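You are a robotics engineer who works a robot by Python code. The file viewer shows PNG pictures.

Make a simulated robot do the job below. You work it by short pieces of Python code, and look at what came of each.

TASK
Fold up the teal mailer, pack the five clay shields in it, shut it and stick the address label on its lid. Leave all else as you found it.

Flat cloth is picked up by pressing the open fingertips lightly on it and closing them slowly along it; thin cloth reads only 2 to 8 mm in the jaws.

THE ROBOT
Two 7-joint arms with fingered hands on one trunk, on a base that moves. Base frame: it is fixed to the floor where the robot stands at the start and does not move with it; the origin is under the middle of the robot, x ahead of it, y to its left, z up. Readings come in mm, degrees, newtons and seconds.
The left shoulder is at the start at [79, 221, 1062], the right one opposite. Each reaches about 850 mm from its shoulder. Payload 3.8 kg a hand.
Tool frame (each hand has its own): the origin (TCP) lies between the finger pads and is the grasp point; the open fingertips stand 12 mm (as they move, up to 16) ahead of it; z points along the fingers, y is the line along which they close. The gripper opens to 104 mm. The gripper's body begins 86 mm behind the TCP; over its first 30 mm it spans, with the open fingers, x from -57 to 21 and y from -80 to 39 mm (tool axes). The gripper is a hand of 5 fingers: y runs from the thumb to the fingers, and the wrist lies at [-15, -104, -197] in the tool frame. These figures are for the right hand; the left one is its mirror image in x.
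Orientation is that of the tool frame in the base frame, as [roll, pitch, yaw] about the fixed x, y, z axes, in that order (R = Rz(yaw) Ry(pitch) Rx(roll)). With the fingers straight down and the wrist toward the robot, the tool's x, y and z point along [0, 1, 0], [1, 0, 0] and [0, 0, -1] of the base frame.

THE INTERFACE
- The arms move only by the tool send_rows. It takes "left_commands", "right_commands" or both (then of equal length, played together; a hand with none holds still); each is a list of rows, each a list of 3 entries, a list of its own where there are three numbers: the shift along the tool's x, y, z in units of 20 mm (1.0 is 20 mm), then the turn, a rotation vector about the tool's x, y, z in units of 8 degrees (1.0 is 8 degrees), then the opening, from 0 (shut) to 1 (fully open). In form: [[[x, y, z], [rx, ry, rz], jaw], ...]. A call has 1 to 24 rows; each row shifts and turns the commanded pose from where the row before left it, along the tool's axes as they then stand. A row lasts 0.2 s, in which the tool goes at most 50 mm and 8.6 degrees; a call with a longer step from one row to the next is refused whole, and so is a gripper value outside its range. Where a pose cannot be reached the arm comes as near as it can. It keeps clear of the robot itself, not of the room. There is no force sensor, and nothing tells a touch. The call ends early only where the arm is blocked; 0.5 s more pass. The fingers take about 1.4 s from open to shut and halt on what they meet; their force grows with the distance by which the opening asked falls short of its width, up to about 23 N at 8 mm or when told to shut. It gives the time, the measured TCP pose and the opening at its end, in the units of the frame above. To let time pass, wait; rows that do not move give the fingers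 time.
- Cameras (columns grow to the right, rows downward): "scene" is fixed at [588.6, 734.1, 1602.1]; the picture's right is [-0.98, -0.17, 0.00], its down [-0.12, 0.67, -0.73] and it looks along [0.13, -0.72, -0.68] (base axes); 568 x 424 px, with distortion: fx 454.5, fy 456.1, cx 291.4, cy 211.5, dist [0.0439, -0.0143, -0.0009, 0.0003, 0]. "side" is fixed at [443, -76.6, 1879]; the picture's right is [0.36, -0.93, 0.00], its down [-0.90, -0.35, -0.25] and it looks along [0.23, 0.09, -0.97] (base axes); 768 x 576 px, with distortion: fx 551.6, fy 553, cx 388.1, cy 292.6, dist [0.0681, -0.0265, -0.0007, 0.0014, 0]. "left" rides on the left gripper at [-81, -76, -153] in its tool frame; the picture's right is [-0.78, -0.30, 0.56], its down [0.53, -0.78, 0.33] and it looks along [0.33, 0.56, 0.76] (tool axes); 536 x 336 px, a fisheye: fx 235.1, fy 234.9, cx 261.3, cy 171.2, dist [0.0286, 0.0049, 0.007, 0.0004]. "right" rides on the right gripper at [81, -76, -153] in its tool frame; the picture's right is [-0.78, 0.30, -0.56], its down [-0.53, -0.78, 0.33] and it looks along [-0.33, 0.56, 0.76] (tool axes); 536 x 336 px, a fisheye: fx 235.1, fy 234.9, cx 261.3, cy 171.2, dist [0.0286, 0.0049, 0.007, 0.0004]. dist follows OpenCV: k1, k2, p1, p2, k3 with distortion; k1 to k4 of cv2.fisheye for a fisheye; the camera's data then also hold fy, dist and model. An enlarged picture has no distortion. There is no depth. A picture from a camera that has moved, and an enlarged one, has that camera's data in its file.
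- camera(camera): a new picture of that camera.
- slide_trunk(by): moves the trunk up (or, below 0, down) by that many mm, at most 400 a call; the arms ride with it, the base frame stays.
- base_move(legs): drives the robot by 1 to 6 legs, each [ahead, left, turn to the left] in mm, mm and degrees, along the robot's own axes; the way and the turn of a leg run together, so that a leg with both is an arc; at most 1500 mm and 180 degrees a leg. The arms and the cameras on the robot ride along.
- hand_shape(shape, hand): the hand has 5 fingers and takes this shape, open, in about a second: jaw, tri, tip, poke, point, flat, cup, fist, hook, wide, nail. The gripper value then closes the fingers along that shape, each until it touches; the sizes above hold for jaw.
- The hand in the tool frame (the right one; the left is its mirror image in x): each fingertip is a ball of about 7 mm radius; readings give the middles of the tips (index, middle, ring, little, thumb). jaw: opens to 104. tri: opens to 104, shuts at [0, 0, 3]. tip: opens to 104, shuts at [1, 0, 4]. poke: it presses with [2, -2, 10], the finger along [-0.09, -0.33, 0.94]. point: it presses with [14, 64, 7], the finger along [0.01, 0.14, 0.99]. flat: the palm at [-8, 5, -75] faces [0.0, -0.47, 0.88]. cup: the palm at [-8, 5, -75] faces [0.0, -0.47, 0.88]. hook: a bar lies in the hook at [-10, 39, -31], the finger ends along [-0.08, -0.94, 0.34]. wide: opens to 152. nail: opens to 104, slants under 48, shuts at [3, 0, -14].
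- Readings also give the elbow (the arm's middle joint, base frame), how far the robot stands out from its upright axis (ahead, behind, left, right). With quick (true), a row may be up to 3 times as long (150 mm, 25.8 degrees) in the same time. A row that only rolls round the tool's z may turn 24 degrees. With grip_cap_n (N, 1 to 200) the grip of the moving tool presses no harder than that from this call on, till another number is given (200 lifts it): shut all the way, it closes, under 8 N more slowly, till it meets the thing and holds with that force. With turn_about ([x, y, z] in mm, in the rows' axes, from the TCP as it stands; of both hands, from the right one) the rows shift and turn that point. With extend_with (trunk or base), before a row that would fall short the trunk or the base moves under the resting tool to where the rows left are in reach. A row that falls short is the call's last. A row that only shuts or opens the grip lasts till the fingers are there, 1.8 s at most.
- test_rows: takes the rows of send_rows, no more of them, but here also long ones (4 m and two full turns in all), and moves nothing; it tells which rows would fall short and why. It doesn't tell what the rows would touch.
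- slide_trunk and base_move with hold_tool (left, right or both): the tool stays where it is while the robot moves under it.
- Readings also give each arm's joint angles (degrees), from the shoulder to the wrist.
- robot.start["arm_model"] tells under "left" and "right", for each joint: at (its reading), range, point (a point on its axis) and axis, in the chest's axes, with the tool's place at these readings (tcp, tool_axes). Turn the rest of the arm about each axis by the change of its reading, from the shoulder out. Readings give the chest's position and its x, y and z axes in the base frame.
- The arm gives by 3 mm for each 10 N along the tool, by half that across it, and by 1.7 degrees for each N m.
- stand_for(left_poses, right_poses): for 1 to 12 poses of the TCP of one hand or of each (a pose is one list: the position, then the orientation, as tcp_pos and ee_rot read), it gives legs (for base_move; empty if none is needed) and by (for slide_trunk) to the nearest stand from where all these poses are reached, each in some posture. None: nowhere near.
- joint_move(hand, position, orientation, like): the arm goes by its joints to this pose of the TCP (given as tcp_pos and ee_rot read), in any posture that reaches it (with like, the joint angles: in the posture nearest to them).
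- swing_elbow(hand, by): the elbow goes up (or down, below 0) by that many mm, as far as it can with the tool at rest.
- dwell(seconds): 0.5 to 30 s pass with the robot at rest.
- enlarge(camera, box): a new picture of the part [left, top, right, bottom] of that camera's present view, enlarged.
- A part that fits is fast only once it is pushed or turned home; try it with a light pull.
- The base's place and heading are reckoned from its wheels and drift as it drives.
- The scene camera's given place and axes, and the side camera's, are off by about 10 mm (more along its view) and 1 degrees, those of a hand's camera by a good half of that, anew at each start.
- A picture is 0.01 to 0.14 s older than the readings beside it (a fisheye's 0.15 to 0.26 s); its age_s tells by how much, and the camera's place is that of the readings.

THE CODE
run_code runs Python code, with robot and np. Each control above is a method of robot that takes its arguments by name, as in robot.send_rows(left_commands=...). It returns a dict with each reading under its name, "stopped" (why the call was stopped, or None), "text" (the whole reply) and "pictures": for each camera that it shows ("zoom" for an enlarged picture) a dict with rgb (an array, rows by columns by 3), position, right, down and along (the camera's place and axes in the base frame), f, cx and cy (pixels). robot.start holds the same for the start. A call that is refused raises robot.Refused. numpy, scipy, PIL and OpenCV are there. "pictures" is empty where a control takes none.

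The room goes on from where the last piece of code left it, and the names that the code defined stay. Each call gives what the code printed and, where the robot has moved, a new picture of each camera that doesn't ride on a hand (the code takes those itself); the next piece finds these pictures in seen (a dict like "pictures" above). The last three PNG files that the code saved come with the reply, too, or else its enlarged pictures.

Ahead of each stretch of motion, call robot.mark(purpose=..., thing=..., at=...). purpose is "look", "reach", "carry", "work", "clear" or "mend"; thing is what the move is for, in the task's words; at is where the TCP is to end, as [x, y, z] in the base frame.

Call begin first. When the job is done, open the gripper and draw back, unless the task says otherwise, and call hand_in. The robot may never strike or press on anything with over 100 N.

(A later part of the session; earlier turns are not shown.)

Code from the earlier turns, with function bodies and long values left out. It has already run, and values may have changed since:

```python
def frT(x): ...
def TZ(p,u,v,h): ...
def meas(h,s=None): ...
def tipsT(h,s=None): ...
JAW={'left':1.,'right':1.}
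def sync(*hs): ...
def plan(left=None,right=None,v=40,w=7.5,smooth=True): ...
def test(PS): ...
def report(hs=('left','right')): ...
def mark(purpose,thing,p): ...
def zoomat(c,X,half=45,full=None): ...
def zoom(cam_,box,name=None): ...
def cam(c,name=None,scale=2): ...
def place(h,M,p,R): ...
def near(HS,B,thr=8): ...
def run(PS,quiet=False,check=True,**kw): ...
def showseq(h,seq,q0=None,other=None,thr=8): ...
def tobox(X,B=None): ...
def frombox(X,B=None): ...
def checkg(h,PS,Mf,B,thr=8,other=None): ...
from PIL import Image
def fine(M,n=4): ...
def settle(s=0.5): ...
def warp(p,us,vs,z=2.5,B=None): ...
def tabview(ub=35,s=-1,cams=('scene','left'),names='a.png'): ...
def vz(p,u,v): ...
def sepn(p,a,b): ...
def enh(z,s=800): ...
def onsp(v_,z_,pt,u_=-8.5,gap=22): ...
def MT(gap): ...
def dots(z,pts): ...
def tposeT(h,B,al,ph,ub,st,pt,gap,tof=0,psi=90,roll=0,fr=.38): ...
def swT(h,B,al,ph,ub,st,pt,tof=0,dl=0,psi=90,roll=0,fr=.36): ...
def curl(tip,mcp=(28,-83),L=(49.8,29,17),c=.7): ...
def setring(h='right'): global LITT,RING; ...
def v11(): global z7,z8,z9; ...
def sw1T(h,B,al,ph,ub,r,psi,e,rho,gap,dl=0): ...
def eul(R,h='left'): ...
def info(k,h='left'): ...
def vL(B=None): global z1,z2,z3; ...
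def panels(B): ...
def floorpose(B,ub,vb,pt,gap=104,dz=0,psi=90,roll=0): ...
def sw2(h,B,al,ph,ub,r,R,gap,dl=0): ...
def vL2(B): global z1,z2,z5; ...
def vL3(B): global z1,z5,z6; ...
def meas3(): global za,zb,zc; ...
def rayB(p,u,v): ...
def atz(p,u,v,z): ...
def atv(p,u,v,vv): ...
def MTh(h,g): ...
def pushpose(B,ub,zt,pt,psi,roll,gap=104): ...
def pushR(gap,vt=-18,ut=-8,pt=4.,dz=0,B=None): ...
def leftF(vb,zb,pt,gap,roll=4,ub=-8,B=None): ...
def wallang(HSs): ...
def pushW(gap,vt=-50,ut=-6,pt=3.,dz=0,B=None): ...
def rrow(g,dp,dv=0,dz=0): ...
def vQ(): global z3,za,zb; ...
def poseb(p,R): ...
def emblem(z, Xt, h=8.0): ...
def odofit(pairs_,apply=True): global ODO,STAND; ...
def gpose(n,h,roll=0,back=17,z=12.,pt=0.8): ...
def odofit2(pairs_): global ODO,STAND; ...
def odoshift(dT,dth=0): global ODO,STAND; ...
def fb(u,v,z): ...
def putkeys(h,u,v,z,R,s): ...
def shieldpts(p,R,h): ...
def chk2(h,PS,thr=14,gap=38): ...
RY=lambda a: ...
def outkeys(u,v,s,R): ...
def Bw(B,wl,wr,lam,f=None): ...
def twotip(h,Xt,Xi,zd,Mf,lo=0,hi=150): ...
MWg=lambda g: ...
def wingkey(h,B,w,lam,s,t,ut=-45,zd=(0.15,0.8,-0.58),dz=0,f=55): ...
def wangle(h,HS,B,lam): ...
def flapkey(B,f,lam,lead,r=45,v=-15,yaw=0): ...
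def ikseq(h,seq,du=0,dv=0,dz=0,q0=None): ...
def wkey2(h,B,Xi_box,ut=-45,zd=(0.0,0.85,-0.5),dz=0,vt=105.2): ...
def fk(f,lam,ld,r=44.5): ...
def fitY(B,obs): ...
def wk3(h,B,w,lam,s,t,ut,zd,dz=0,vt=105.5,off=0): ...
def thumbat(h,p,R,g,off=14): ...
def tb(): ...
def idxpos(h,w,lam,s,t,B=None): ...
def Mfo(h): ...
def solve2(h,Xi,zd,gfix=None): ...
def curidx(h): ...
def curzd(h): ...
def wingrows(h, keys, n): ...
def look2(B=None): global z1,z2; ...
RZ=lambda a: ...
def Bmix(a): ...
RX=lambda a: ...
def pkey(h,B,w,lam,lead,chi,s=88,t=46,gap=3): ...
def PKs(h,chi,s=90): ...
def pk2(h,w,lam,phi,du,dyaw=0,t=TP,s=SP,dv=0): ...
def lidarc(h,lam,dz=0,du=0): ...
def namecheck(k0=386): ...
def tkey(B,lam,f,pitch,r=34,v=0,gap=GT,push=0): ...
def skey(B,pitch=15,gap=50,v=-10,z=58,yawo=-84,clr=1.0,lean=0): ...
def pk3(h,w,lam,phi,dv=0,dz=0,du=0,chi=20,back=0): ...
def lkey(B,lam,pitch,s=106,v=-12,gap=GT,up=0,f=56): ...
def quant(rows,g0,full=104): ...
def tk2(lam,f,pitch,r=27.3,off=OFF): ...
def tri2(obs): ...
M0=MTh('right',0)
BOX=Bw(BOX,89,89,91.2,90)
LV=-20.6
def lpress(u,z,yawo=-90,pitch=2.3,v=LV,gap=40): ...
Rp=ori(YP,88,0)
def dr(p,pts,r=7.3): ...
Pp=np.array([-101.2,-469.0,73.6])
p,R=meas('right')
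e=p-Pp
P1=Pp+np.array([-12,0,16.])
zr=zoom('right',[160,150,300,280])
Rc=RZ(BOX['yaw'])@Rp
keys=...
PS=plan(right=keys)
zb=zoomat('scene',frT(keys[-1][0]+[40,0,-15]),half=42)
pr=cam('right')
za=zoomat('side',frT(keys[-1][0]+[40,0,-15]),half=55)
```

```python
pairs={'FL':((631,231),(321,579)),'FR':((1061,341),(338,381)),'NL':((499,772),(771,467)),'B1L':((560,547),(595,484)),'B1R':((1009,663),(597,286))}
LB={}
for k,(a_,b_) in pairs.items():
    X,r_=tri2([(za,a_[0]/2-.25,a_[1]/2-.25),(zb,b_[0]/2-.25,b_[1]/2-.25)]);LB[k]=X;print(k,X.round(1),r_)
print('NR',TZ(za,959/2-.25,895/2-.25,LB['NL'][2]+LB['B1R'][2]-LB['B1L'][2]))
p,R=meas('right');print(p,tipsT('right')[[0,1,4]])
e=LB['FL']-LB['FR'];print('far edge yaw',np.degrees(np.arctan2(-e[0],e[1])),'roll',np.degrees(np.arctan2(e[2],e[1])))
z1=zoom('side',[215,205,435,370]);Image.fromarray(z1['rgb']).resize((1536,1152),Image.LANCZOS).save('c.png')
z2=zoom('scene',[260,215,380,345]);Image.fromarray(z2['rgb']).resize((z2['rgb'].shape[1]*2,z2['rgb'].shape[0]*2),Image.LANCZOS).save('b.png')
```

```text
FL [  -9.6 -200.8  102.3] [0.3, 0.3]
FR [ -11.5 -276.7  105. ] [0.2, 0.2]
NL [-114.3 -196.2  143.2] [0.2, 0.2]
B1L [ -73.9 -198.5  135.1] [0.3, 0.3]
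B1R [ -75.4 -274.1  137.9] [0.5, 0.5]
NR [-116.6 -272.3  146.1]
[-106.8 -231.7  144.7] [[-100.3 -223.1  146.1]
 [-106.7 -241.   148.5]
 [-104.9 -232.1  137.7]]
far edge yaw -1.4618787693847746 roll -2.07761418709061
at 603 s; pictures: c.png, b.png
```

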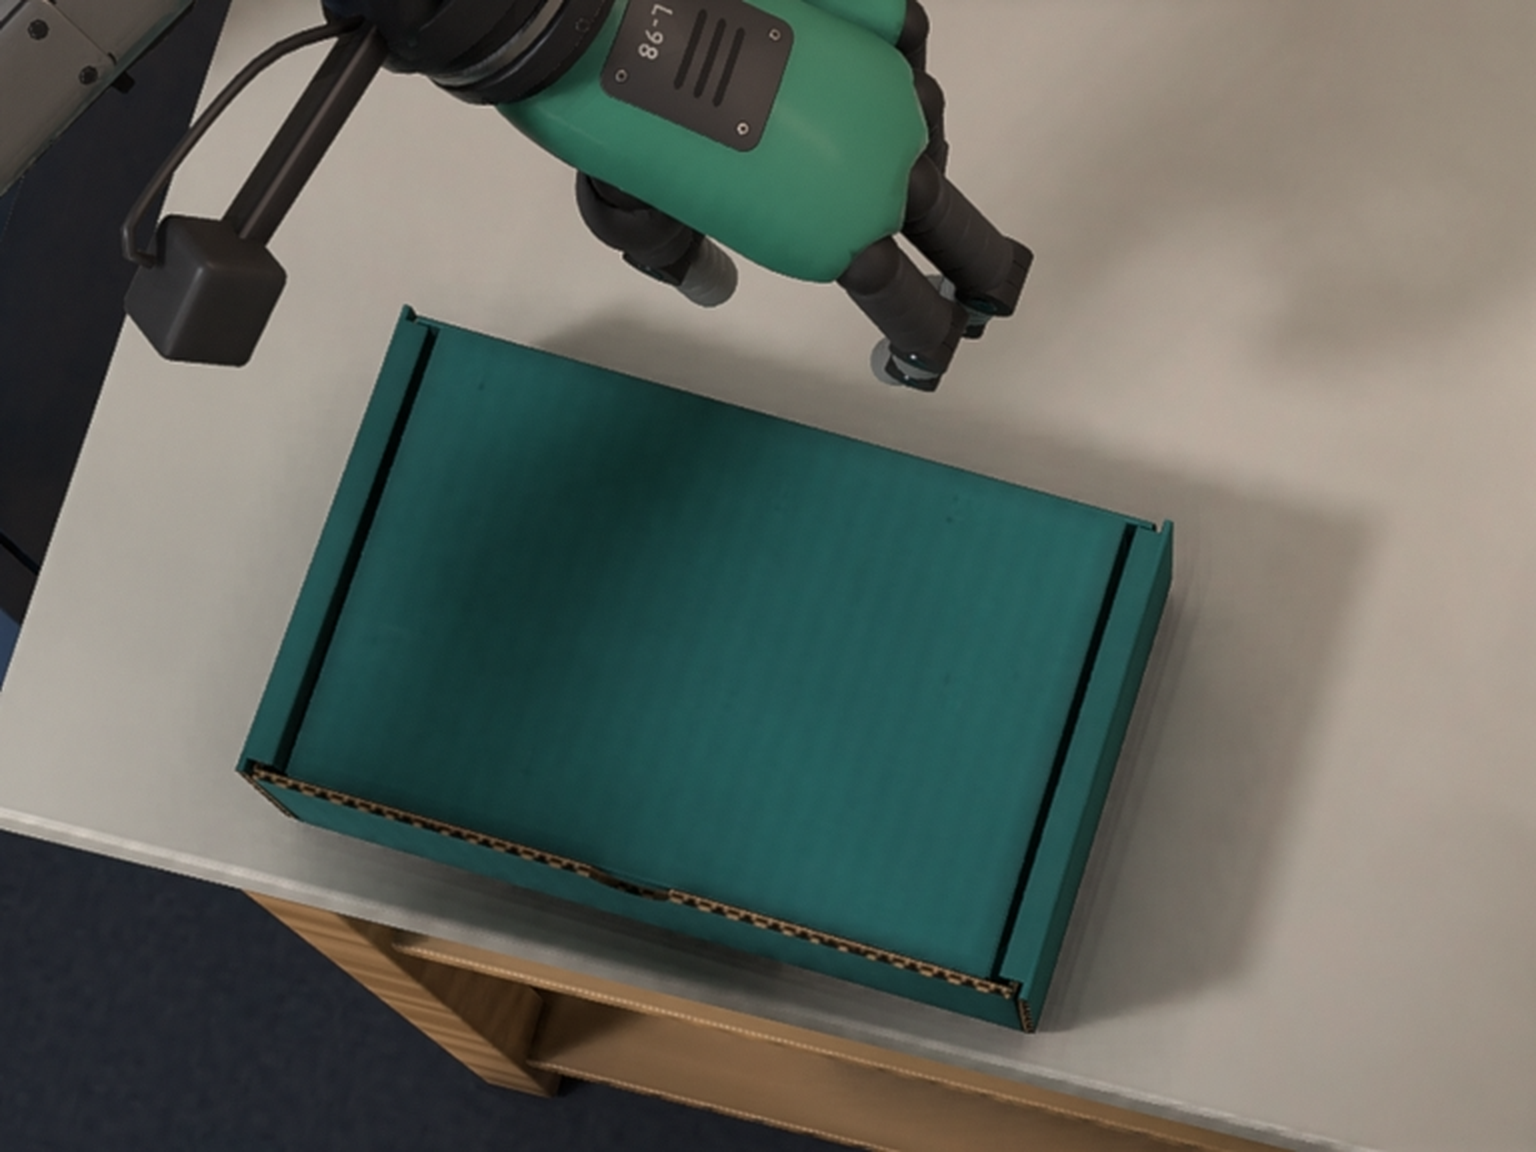

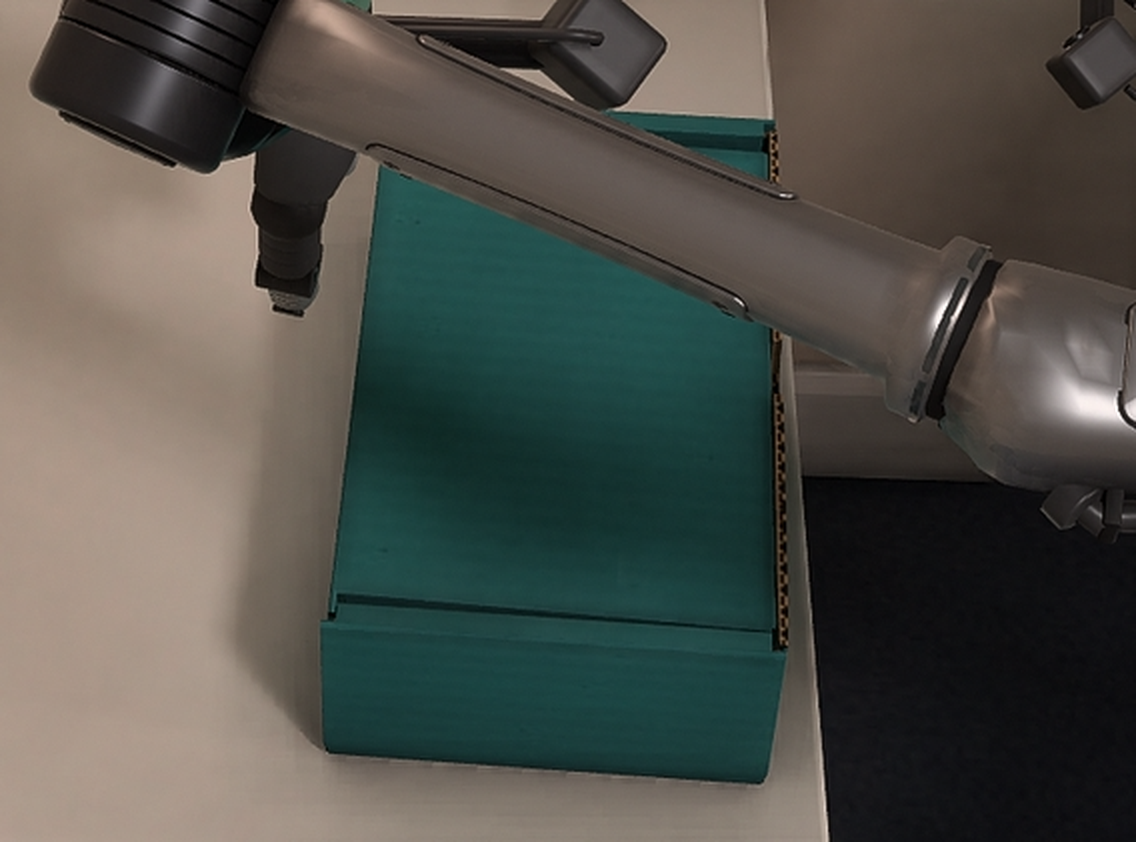

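```python
edges={'backL':TZ(z1,437/2-.25,325/2-.25,69),'backR':TZ(z1,1127/2-.25,523/2-.25,69),'frontL':TZ(z1,287/2-.25,771/2-.25,67),'frontR':TZ(z1,997/2-.25,978/2-.25,67)}
for k,X in edges.items(): print(k,X.round(1),tobox(X,BOX).round(1))
p,R=meas('right');far=(LB['FL']+LB['FR'])/2
dR=RZ(-0.6)@RX(2.0);Rl=dR@R;offF=dR@(far-p);print('offF',offF)
tgtF=frombox([59.0,LV,69.0],BOX);Pt=tgtF-offF;print('touch TCP',Pt)
sync('right')
keys=[(np.array([-104,-110,140.]),Rl,0.0,35),(Pt+[0,-25,22],Rl,0.0,28),(Pt+[0,0,12],Rl,0.0,12)]
PS=plan(right=keys);test(PS)
HL=place('left',fine(MTh('left',40),2),*meas('left'))
checkg('right',PS,lambda j:fine(M0,2),BOX,thr=25,other=HL)
mark('carry','address label',Pt)
run(PS)
settle()
def labpics():
    global z1,z2
    z1=zoom('side',[265,235,395,360]);Image.fromarray(z1['rgb']).resize((z1['rgb'].shape[1]*2,z1['rgb'].shape[0]*2),Image.LANCZOS).save('c.png')
    z2=zoom('scene',[270,210,390,310]);Image.fromarray(z2['rgb']).resize((z2['rgb'].shape[1]*2,z2['rgb'].shape[0]*2),Image.LANCZOS).save('b.png')
    pl=cam('left');Image.fromarray(pl['rgb']).resize((1072,672),Image.LANCZOS).save('a.png')
labpics();report(('right',))
```

```text
backL [  9.9 140.5  69. ] [[64.8 99.3 69. ]]
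backR [  1.  -56.6  69. ] [[ 63.4 -98.1  69. ]]
frontL [-119.2  143.8   67. ] [[-64.3  97.7  67. ]]
frontR [-127.5  -53.6   67. ] [[ -65.1 -100.    67. ]]
offF [ 96.2  -6.6 -41.3]
touch TCP [-96.6  27.6 110.3]
right 11 rows: every row is in reach
right fingertips at the last pose, as now bent (base frame): [[608.0, 109.0, 921.0], [604.0, 90.0, 922.0], [533.0, 87.0, 917.0], [527.0, 76.0, 915.0], [604.0, 100.0, 912.0]]
right 11 rows {'thumb/front': (12.2, 10), 'thumb/lid': (15.2, 10), 'thumb/tuck': (15.2, 10), 'other': (89.2, 7)}
right tcp [-95.9  25.7 117.5] err [ 0.7 -1.9 -4.8] rot err [-0.2  0.1 -0.2] gap 0.0 q [ 44.   9. -84.  84. -87. -99.  97.] elbow [-386. -230.   94.]
   tips [[-90.3, 32.1, 120.2], [-96.0, 16.2, 121.0], [-167.4, 21.5, 115.2], [-173.9, 13.1, 112.9], [-94.0, 24.2, 110.5]]
right tcp [-95.9  25.7 117.5] err [ 0.7 -1.9 -4.8] rot err [-0.3  0.1 -0.2] gap 0.0 q [ 44.   9. -84.  84. -87. -99.  97.] elbow [-386. -230.   94.]
   tips [[-90.3, 32.1, 120.2], [-96.0, 16.2, 121.1], [-167.4, 21.5, 115.2], [-173.9, 13.1, 113.0], [-94.0, 24.2, 110.5]]
at 606 s; pictures: scene, side, c.png, b.png, a.png
```

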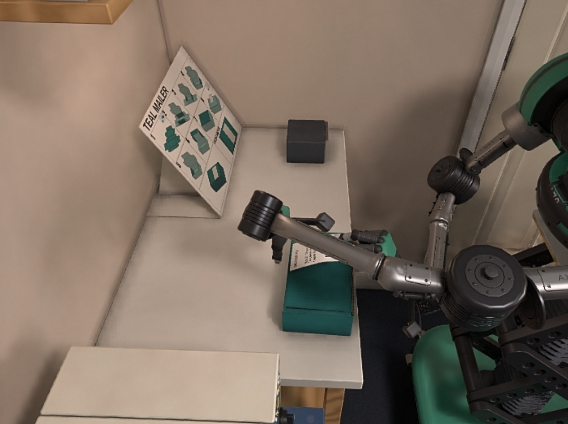

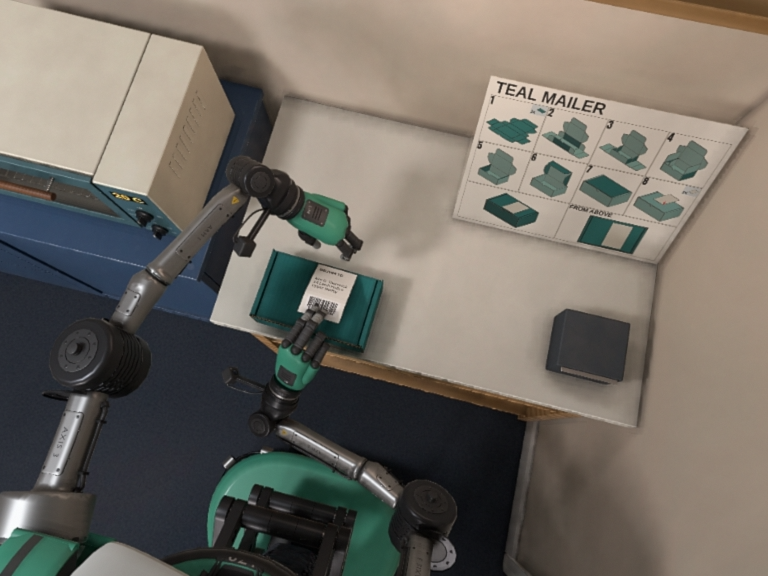

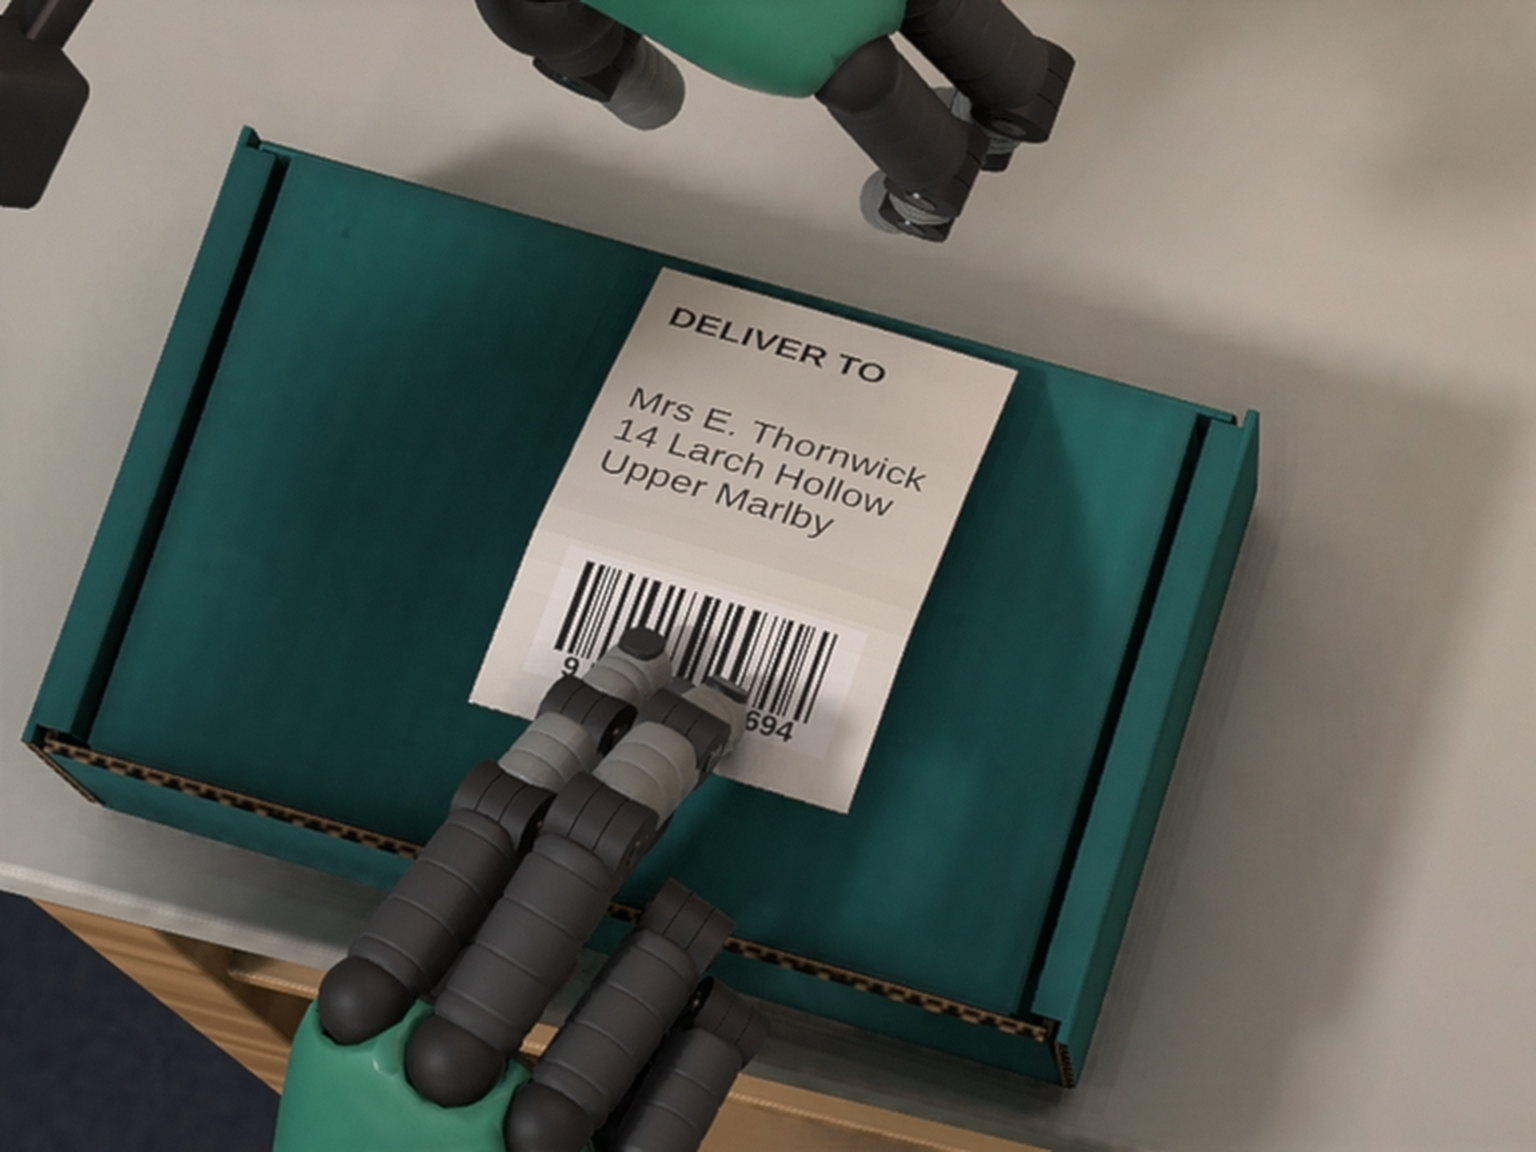

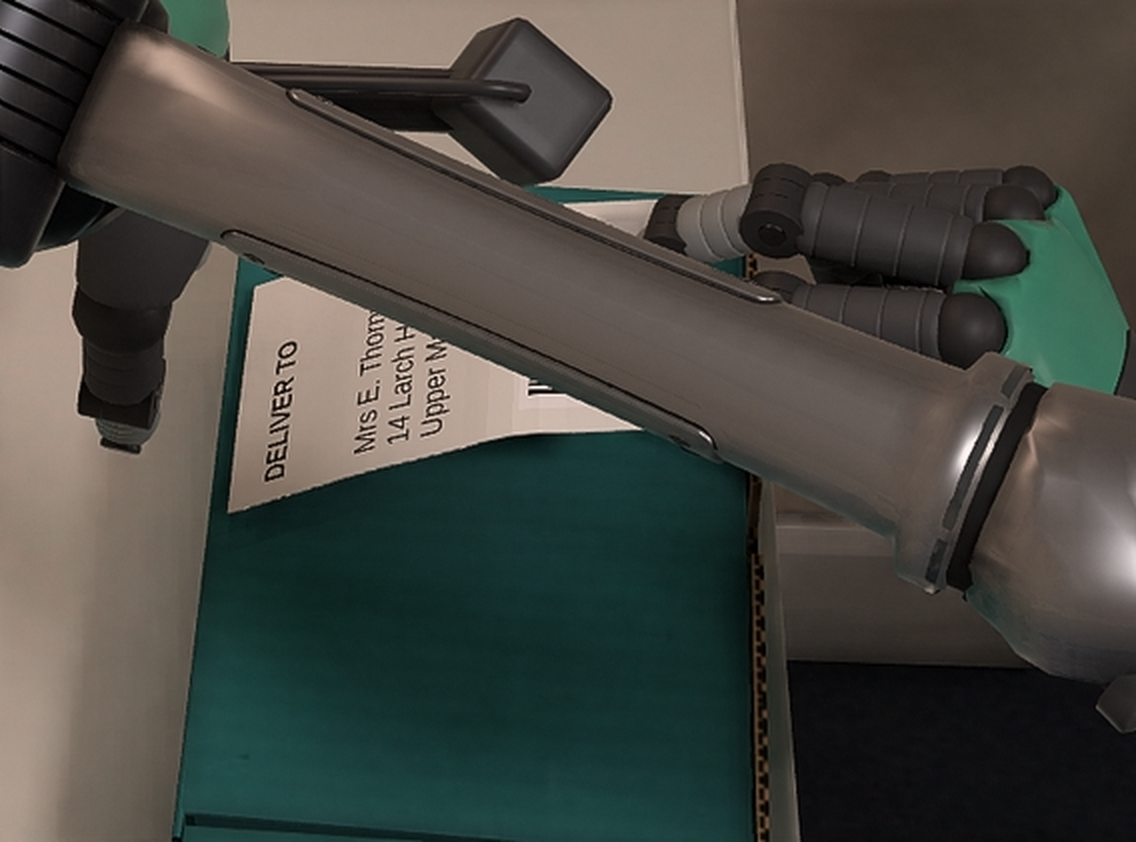

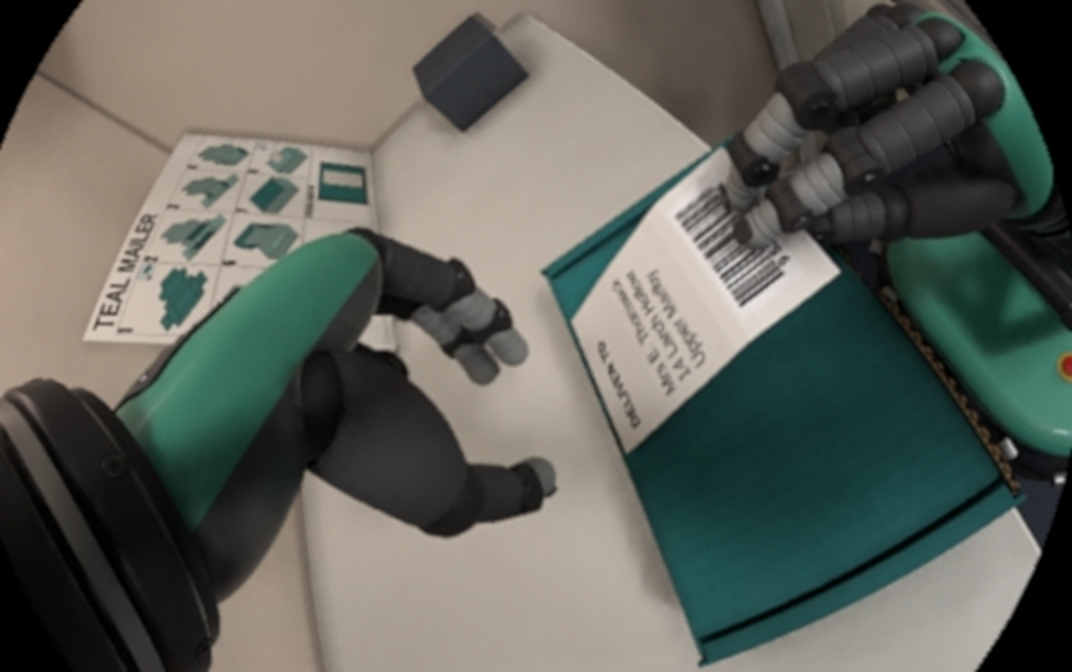

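```python
for k,(a_,b_) in {'FL':((663,267),(228,513)),'FR':((1018,371),(254,286))}.items():
    X,r_=tri2([(z1,a_[0]/2-.25,a_[1]/2-.25),(z2,b_[0]/2-.25,b_[1]/2-.25)]);LB[k]=X;print(k,X.round(1),tobox(X,BOX).round(1),r_)
for k,a_ in {'NL':(468,703),'NR':(848,814)}.items():
    X=TZ(z1,a_[0]/2-.25,a_[1]/2-.25,117.3);print(k,tobox(X,BOX).round(1))
for k,a_ in {'backL':(290,157),'backR':(1197,412)}.items():
    X=TZ(z1,a_[0]/2-.25,a_[1]/2-.25,69);print(k,tobox(X,BOX).round(1))
p,R=meas('right');pin=p+R@np.array([0,-1.0,3.0]);print('pinch',tobox(pin,BOX))
def lay(dp,zp,up):
    Rx=RZ(BOX['yaw'])@RY(dp)@RZ(-BOX['yaw'])@R
    q=tobox(pin,BOX)[0];X=frombox([up,q[1],zp],BOX)
    return X-Rx@np.array([0,-1.0,3.0]),Rx,fine(M0,2),BOX
for dp,zp in [(0,104),(10,102),(18,99),(25,97),(32,94)]:
    k=lay(dp,zp,-42.5);a1=np.radians(11+dp);h=zp-29*np.sin(a1)-68.5
    ext_sup=29*np.cos(a1)+np.sqrt(76**2-h**2);ext_flat=29*np.cos(a1)+38+np.sqrt(38**2-h**2)
    print(dp,zp,'h',round(h,1),'ext',round(ext_sup,1),round(ext_flat,1),near(place('right',k[2],k[0],k[1]),BOX,9))
showseq('right',[lay(20,99,-42.5),lay(20,99,-75)])
```

```text
FL [ 2.6 56.7 77.1] [[60.7 15.2 77.1]] [0.0, 0.0]
FR [ -0.8 -19.4  76.3] [[ 60.2 -60.9  76.3]] [0.2, 0.2]
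NL [[-44.1  16.3 117.3]]
NR [[-44.6 -60.3 117.3]]
backL [[64.1 98.4 69. ]]
backR [[ 63.8 -97.8  69. ]]
pinch [[-33.7 -20.2 116.4]]
0 104 h 30.0 ext 98.3 89.8 {'thumb/front': -2.4, 'thumb/lid': 0.6, 'thumb/tuck': 0.6}
10 102 h 23.1 ext 99.5 95.2 {'thumb/front': 0.8, 'thumb/lid': 3.4, 'thumb/tuck': 3.4}
18 99 h 16.4 ext 99.6 97.6 {'thumb/front': 1.2, 'thumb/lid': 3.3, 'thumb/tuck': 3.4}
25 97 h 11.5 ext 98.6 97.7 {'thumb/front': 1.7, 'thumb/lid': 4.0, 'thumb/tuck': 4.0}
32 94 h 5.7 ext 97.0 96.8 {'thumb/front': 1.4, 'thumb/lid': 4.1, 'thumb/tuck': 4.1}
[-104.   26.  101.] [ 21.   4. -60.  98. -91. -76.  79.] e 0 d 451 oth None {'thumb/front': 1.9, 'thumb/lid': 4.1, 'thumb/tuck': 4.1}
[-137.   27.  101.] [ 16.   5. -61. 102. -95. -76.  78.] e 0 d 436 oth None {}
at 606 s; pictures: none, as the robot has not moved
```

```python
sync('right');p,R=meas('right');R_h=R.copy();vpin=tobox(pin,BOX)[0][1]+2.0
def lay(dp,zp,up,Rb=R_h):
    Rx=RZ(BOX['yaw'])@RY(dp)@RZ(-BOX['yaw'])@Rb
    return frombox([up,vpin,zp],BOX)-Rx@np.array([0,-1.0,3.0]),Rx
ks=[lay(0,112,-37.3),lay(2,108,-37.8),lay(11,105,-40),lay(22,101.5,-40.2)]
PS=plan(right=[(k[0],k[1],0.0,4) for k in ks],w=4.5);test(PS)
checkg('right',PS,lambda j:fine(M0,2),BOX,thr=10,other=HL)
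mark('carry','address label',ks[-1][0])
run(PS);settle();labpics()
```

```text
right 8 rows: every row is in reach
right fingertips at the last pose, as now bent (base frame): [[602.0, 108.0, 906.0], [599.0, 92.0, 908.0], [531.0, 89.0, 929.0], [524.0, 78.0, 930.0], [595.0, 100.0, 898.0]]
right 8 rows {'thumb/front': (1.7, 2), 'thumb/lid': (4.5, 2), 'thumb/tuck': (4.5, 2), 'other': (95.9, 0)}
right tcp [-102.1   28.2  104.9] err [-0.5  0.3  1.3] rot err [ 0.  -0.1 -0.2] gap 0.0 q [ 40.  11. -78.  99. -71. -94.  80.] elbow [-399. -240.   88.]
   tips [[-95.9, 34.6, 105.4], [-100.9, 18.7, 108.1], [-169.3, 24.0, 129.3], [-176.2, 15.6, 129.6], [-103.0, 26.1, 96.9]]
at 609 s; pictures: scene, side, c.png, b.png, a.png
```

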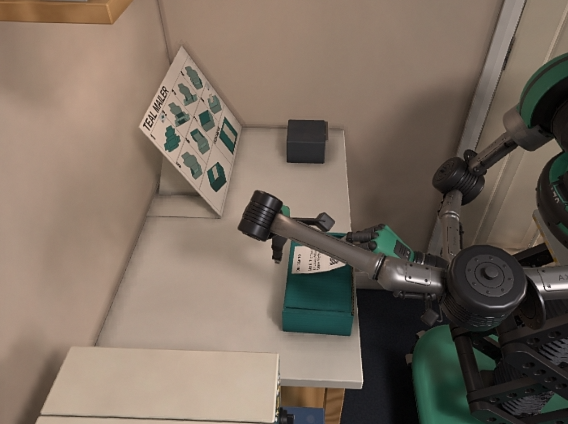

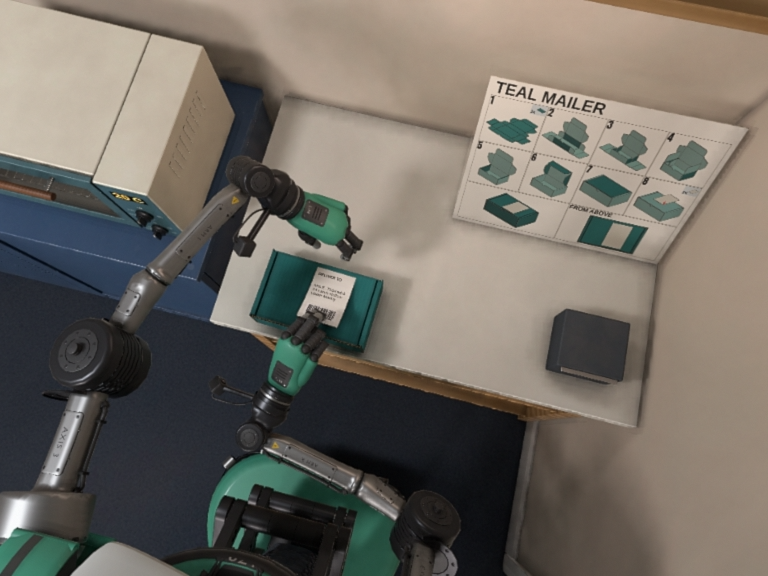

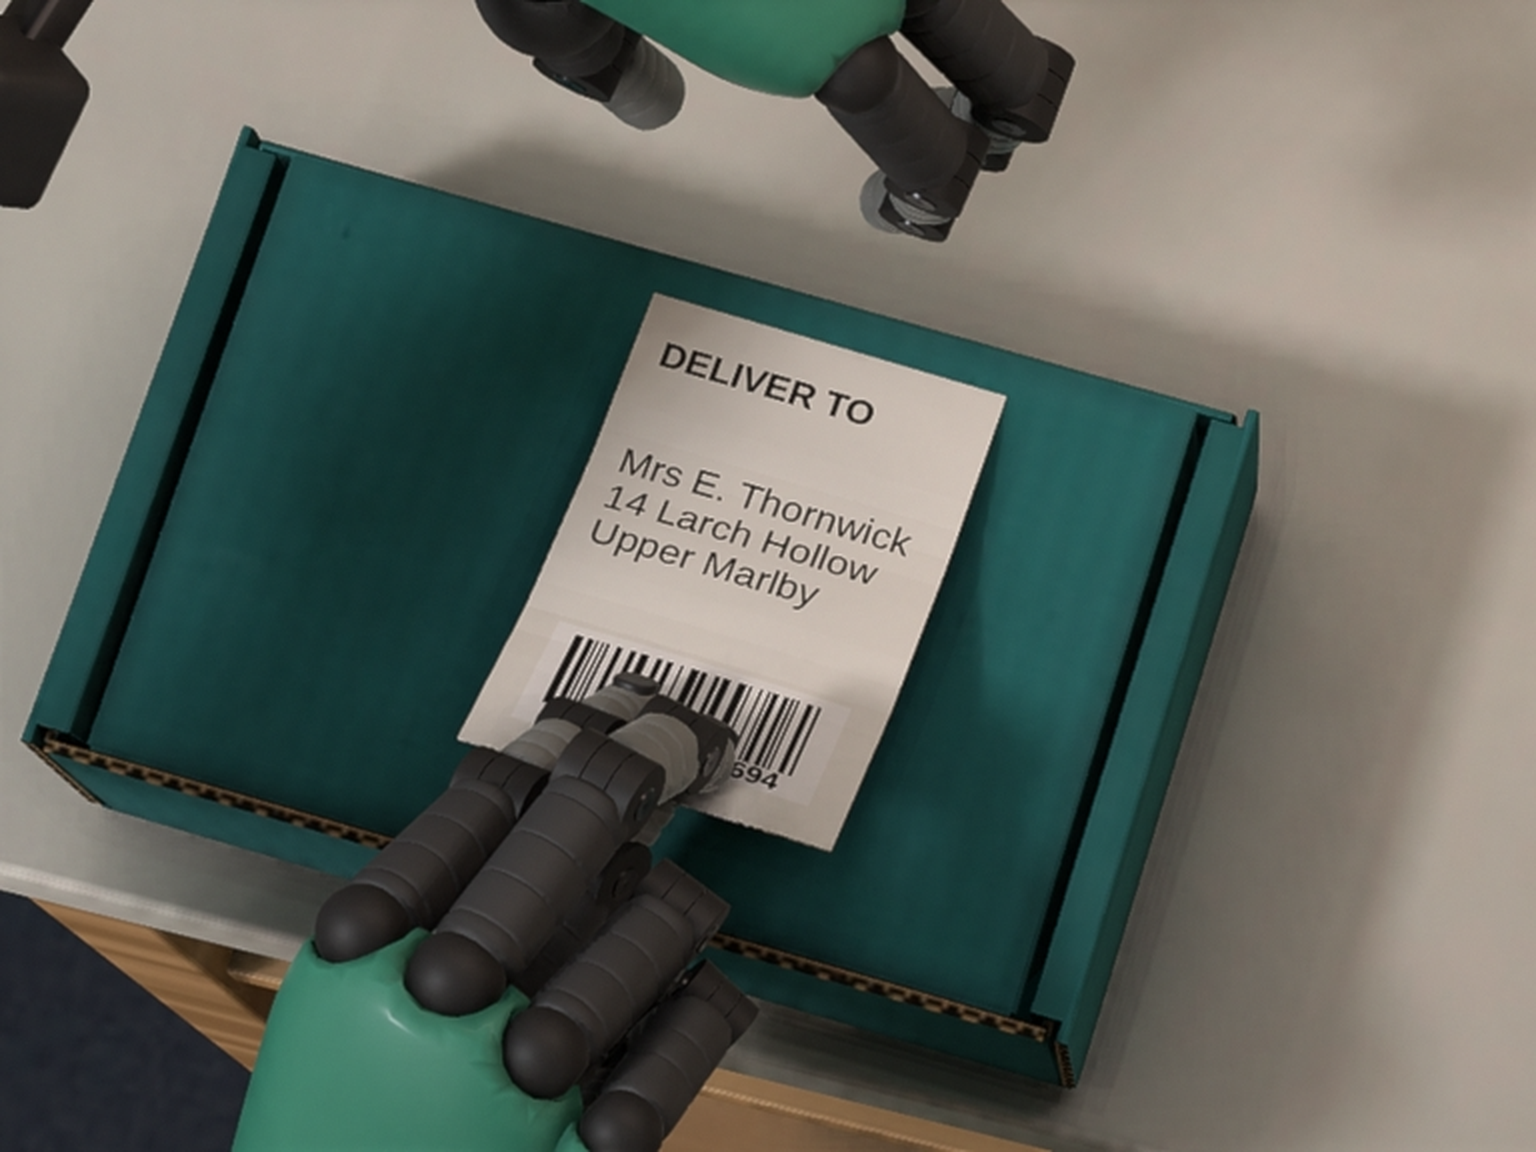

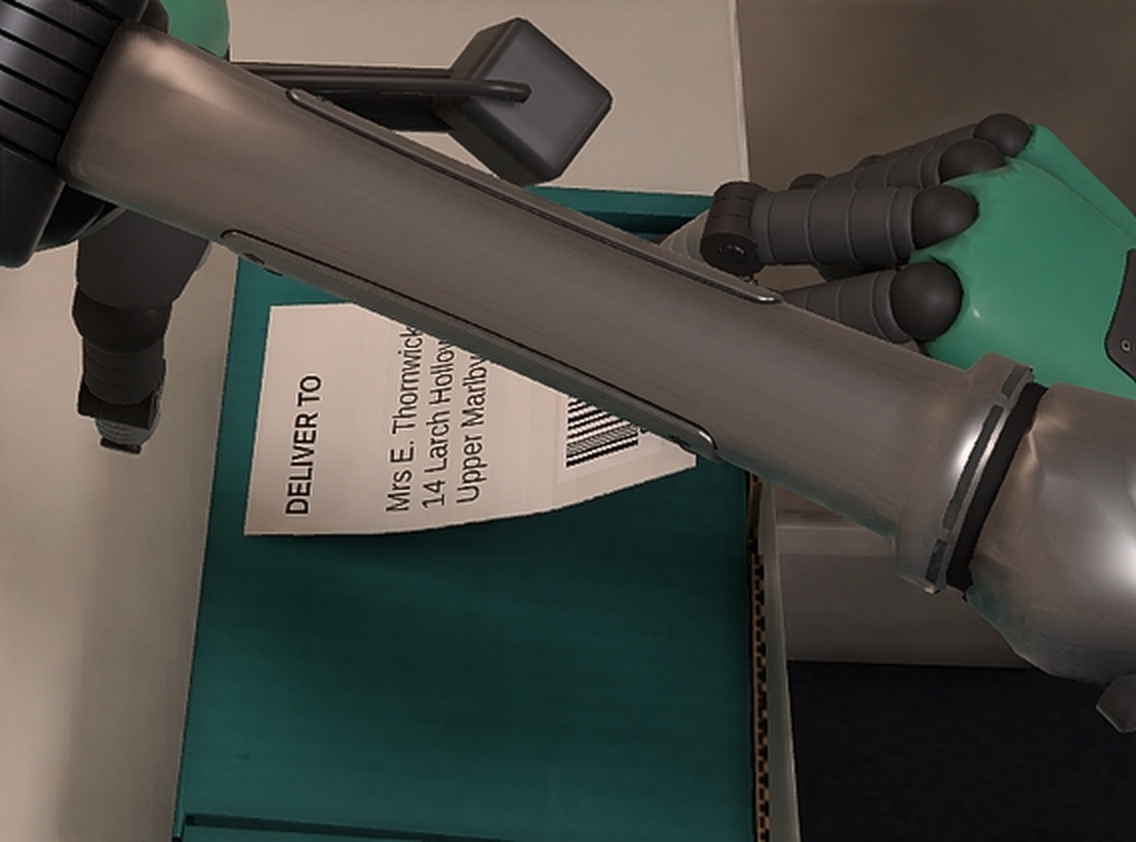

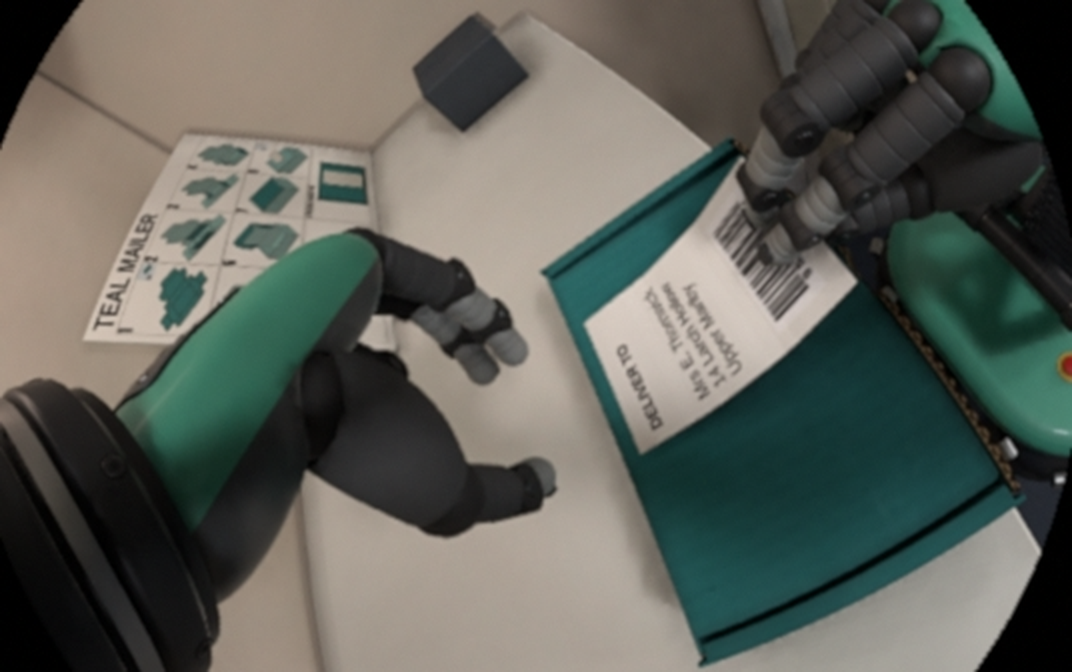

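```python
for k,(a_,b_) in {'FL':((654,292),(244,534)),'FR':((1007,396),(271,306))}.items():
    X,r_=tri2([(z1,a_[0]/2-.25,a_[1]/2-.25),(z2,b_[0]/2-.25,b_[1]/2-.25)]);LB[k]=X;print(k,tobox(X,BOX).round(1),tobox(TZ(z1,a_[0]/2-.25,a_[1]/2-.25,69.3),BOX).round(1),r_)
X,r_=tri2([(z1,457/2-.25,740/2-.25),(z2,696/2-.25,467/2-.25)]);print('NL',tobox(X,BOX).round(1),r_)
print('NR',tobox(TZ(z1,832/2-.25,851/2-.25,X[2]),BOX).round(1))
report(('left',));tl=tipsT('left');pL,RL_=meas('left');print([(RL_.T@(t-pL)).round(1) for t in tl[[0,1,4]]])
HR=place('right',fine(M0,2),*meas('right'))
showseq('left',[lpress(44,85),lpress(44,69),lpress(10,68)],other=HR,thr=5)
```

```text
FL [[56.7 16.6 71.1]] [[57.2 16.9 69.3]] [0.0, 0.0]
FR [[ 55.8 -59.6  70.6]] [[ 56.1 -59.4  69.3]] [0.1, 0.1]
NL [[-50.   18.  107.8]] [0.0, 0.0]
NR [[-50.8 -58.3 107.8]]
left tcp [ 24.1  36.1 121.8] err [-0.9  0.8  1.1] rot err [-0.1  0.   0.1] gap 39.2 q [ 92.  12. -74.  39. -70.  78. 111.] elbow [-265.  267.  301.]
   tips [[15.4, 9.2, 118.7], [31.4, 8.6, 118.5], [49.4, 44.1, 177.4], [60.7, 46.2, 183.6], [25.6, 64.5, 117.7]]
[array([-7.7, 27. ,  4.2]), array([ 8.3, 27. ,  4.4]), array([  0.5, -28.6,   2.9])]
[-16.  21.  96.] [ 91.  21. -84.  59. -64.  68. 118.] e 0 d 569 oth 64 {}
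[-16.  21.  80.] [ 90.  21. -85.  58. -64.  67. 117.] e 0 d 570 oth 61 {'thumb/lid': 0.1, 'middle/lid': 0.9, 'index/lid': 1.5}
[-50.  22.  79.] [ 90.  28. -87.  72. -65.  62. 123.] e 0 d 537 oth 31 {'thumb/lid': -0.2, 'middle/lid': 0.7, 'index/lid': 1.2}
at 609 s; pictures: none, as the robot has not moved
```

```python
sync('left')
LVa=-21.0
a=lpress(46,90,pitch=1.2,v=LVa);b=lpress(44,73,pitch=1.2,v=LVa);c=lpress(44,66.3,pitch=1.2,v=LVa)
PS=plan(left=[(a[0],a[1],JAW['left'],16),(b[0],b[1],JAW['left'],9),(c[0],c[1],JAW['left'],3)]);test(PS)
mark('work','address label',c[0])
run(PS);settle();report();labpics()
```

```text
left 8 rows: every row is in reach
left fingertips at the last pose, as now bent (base frame): [[677.0, 77.0, 873.0], [694.0, 79.0, 873.0], [707.0, 115.0, 932.0], [718.0, 118.0, 938.0], [680.0, 133.0, 873.0]]
left tcp [-15.4  21.1  81.3] err [0.2 0.3 4.3] rot err [ 0.4 -0.2  0.1] gap 39.8 q [ 86.  20. -76.  58. -73.  70. 120.] elbow [-273.  301.  276.]
   tips [[-24.0, -5.7, 77.5], [-8.0, -6.3, 77.3], [9.7, 27.5, 137.2], [21.0, 29.4, 143.5], [-13.8, 49.6, 78.0]]
left tcp [-15.5  21.   81.3] err [0.1 0.3 4.3] rot err [ 0.4 -0.2  0.1] gap 39.9 q [ 86.  20. -76.  58. -73.  70. 120.] elbow [-273.  301.  276.]
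   tips [[-24.1, -5.8, 77.5], [-8.1, -6.4, 77.3], [9.6, 27.5, 137.2], [20.8, 29.3, 143.5], [-13.9, 49.5, 78.0]]
right tcp [-102.4   28.5  104.9] err [-0.7  0.5  1.3] rot err [ 0.1 -0.2  0. ] gap 0.0 q [ 40.  11. -78.  99. -71. -94.  80.] elbow [-399. -240.   88.]
   tips [[-96.2, 34.8, 105.4], [-101.2, 18.9, 108.1], [-169.7, 24.0, 129.2], [-176.5, 15.6, 129.4], [-103.2, 26.4, 96.9]]
at 611 s; pictures: scene, side, c.png, b.png, a.png
```

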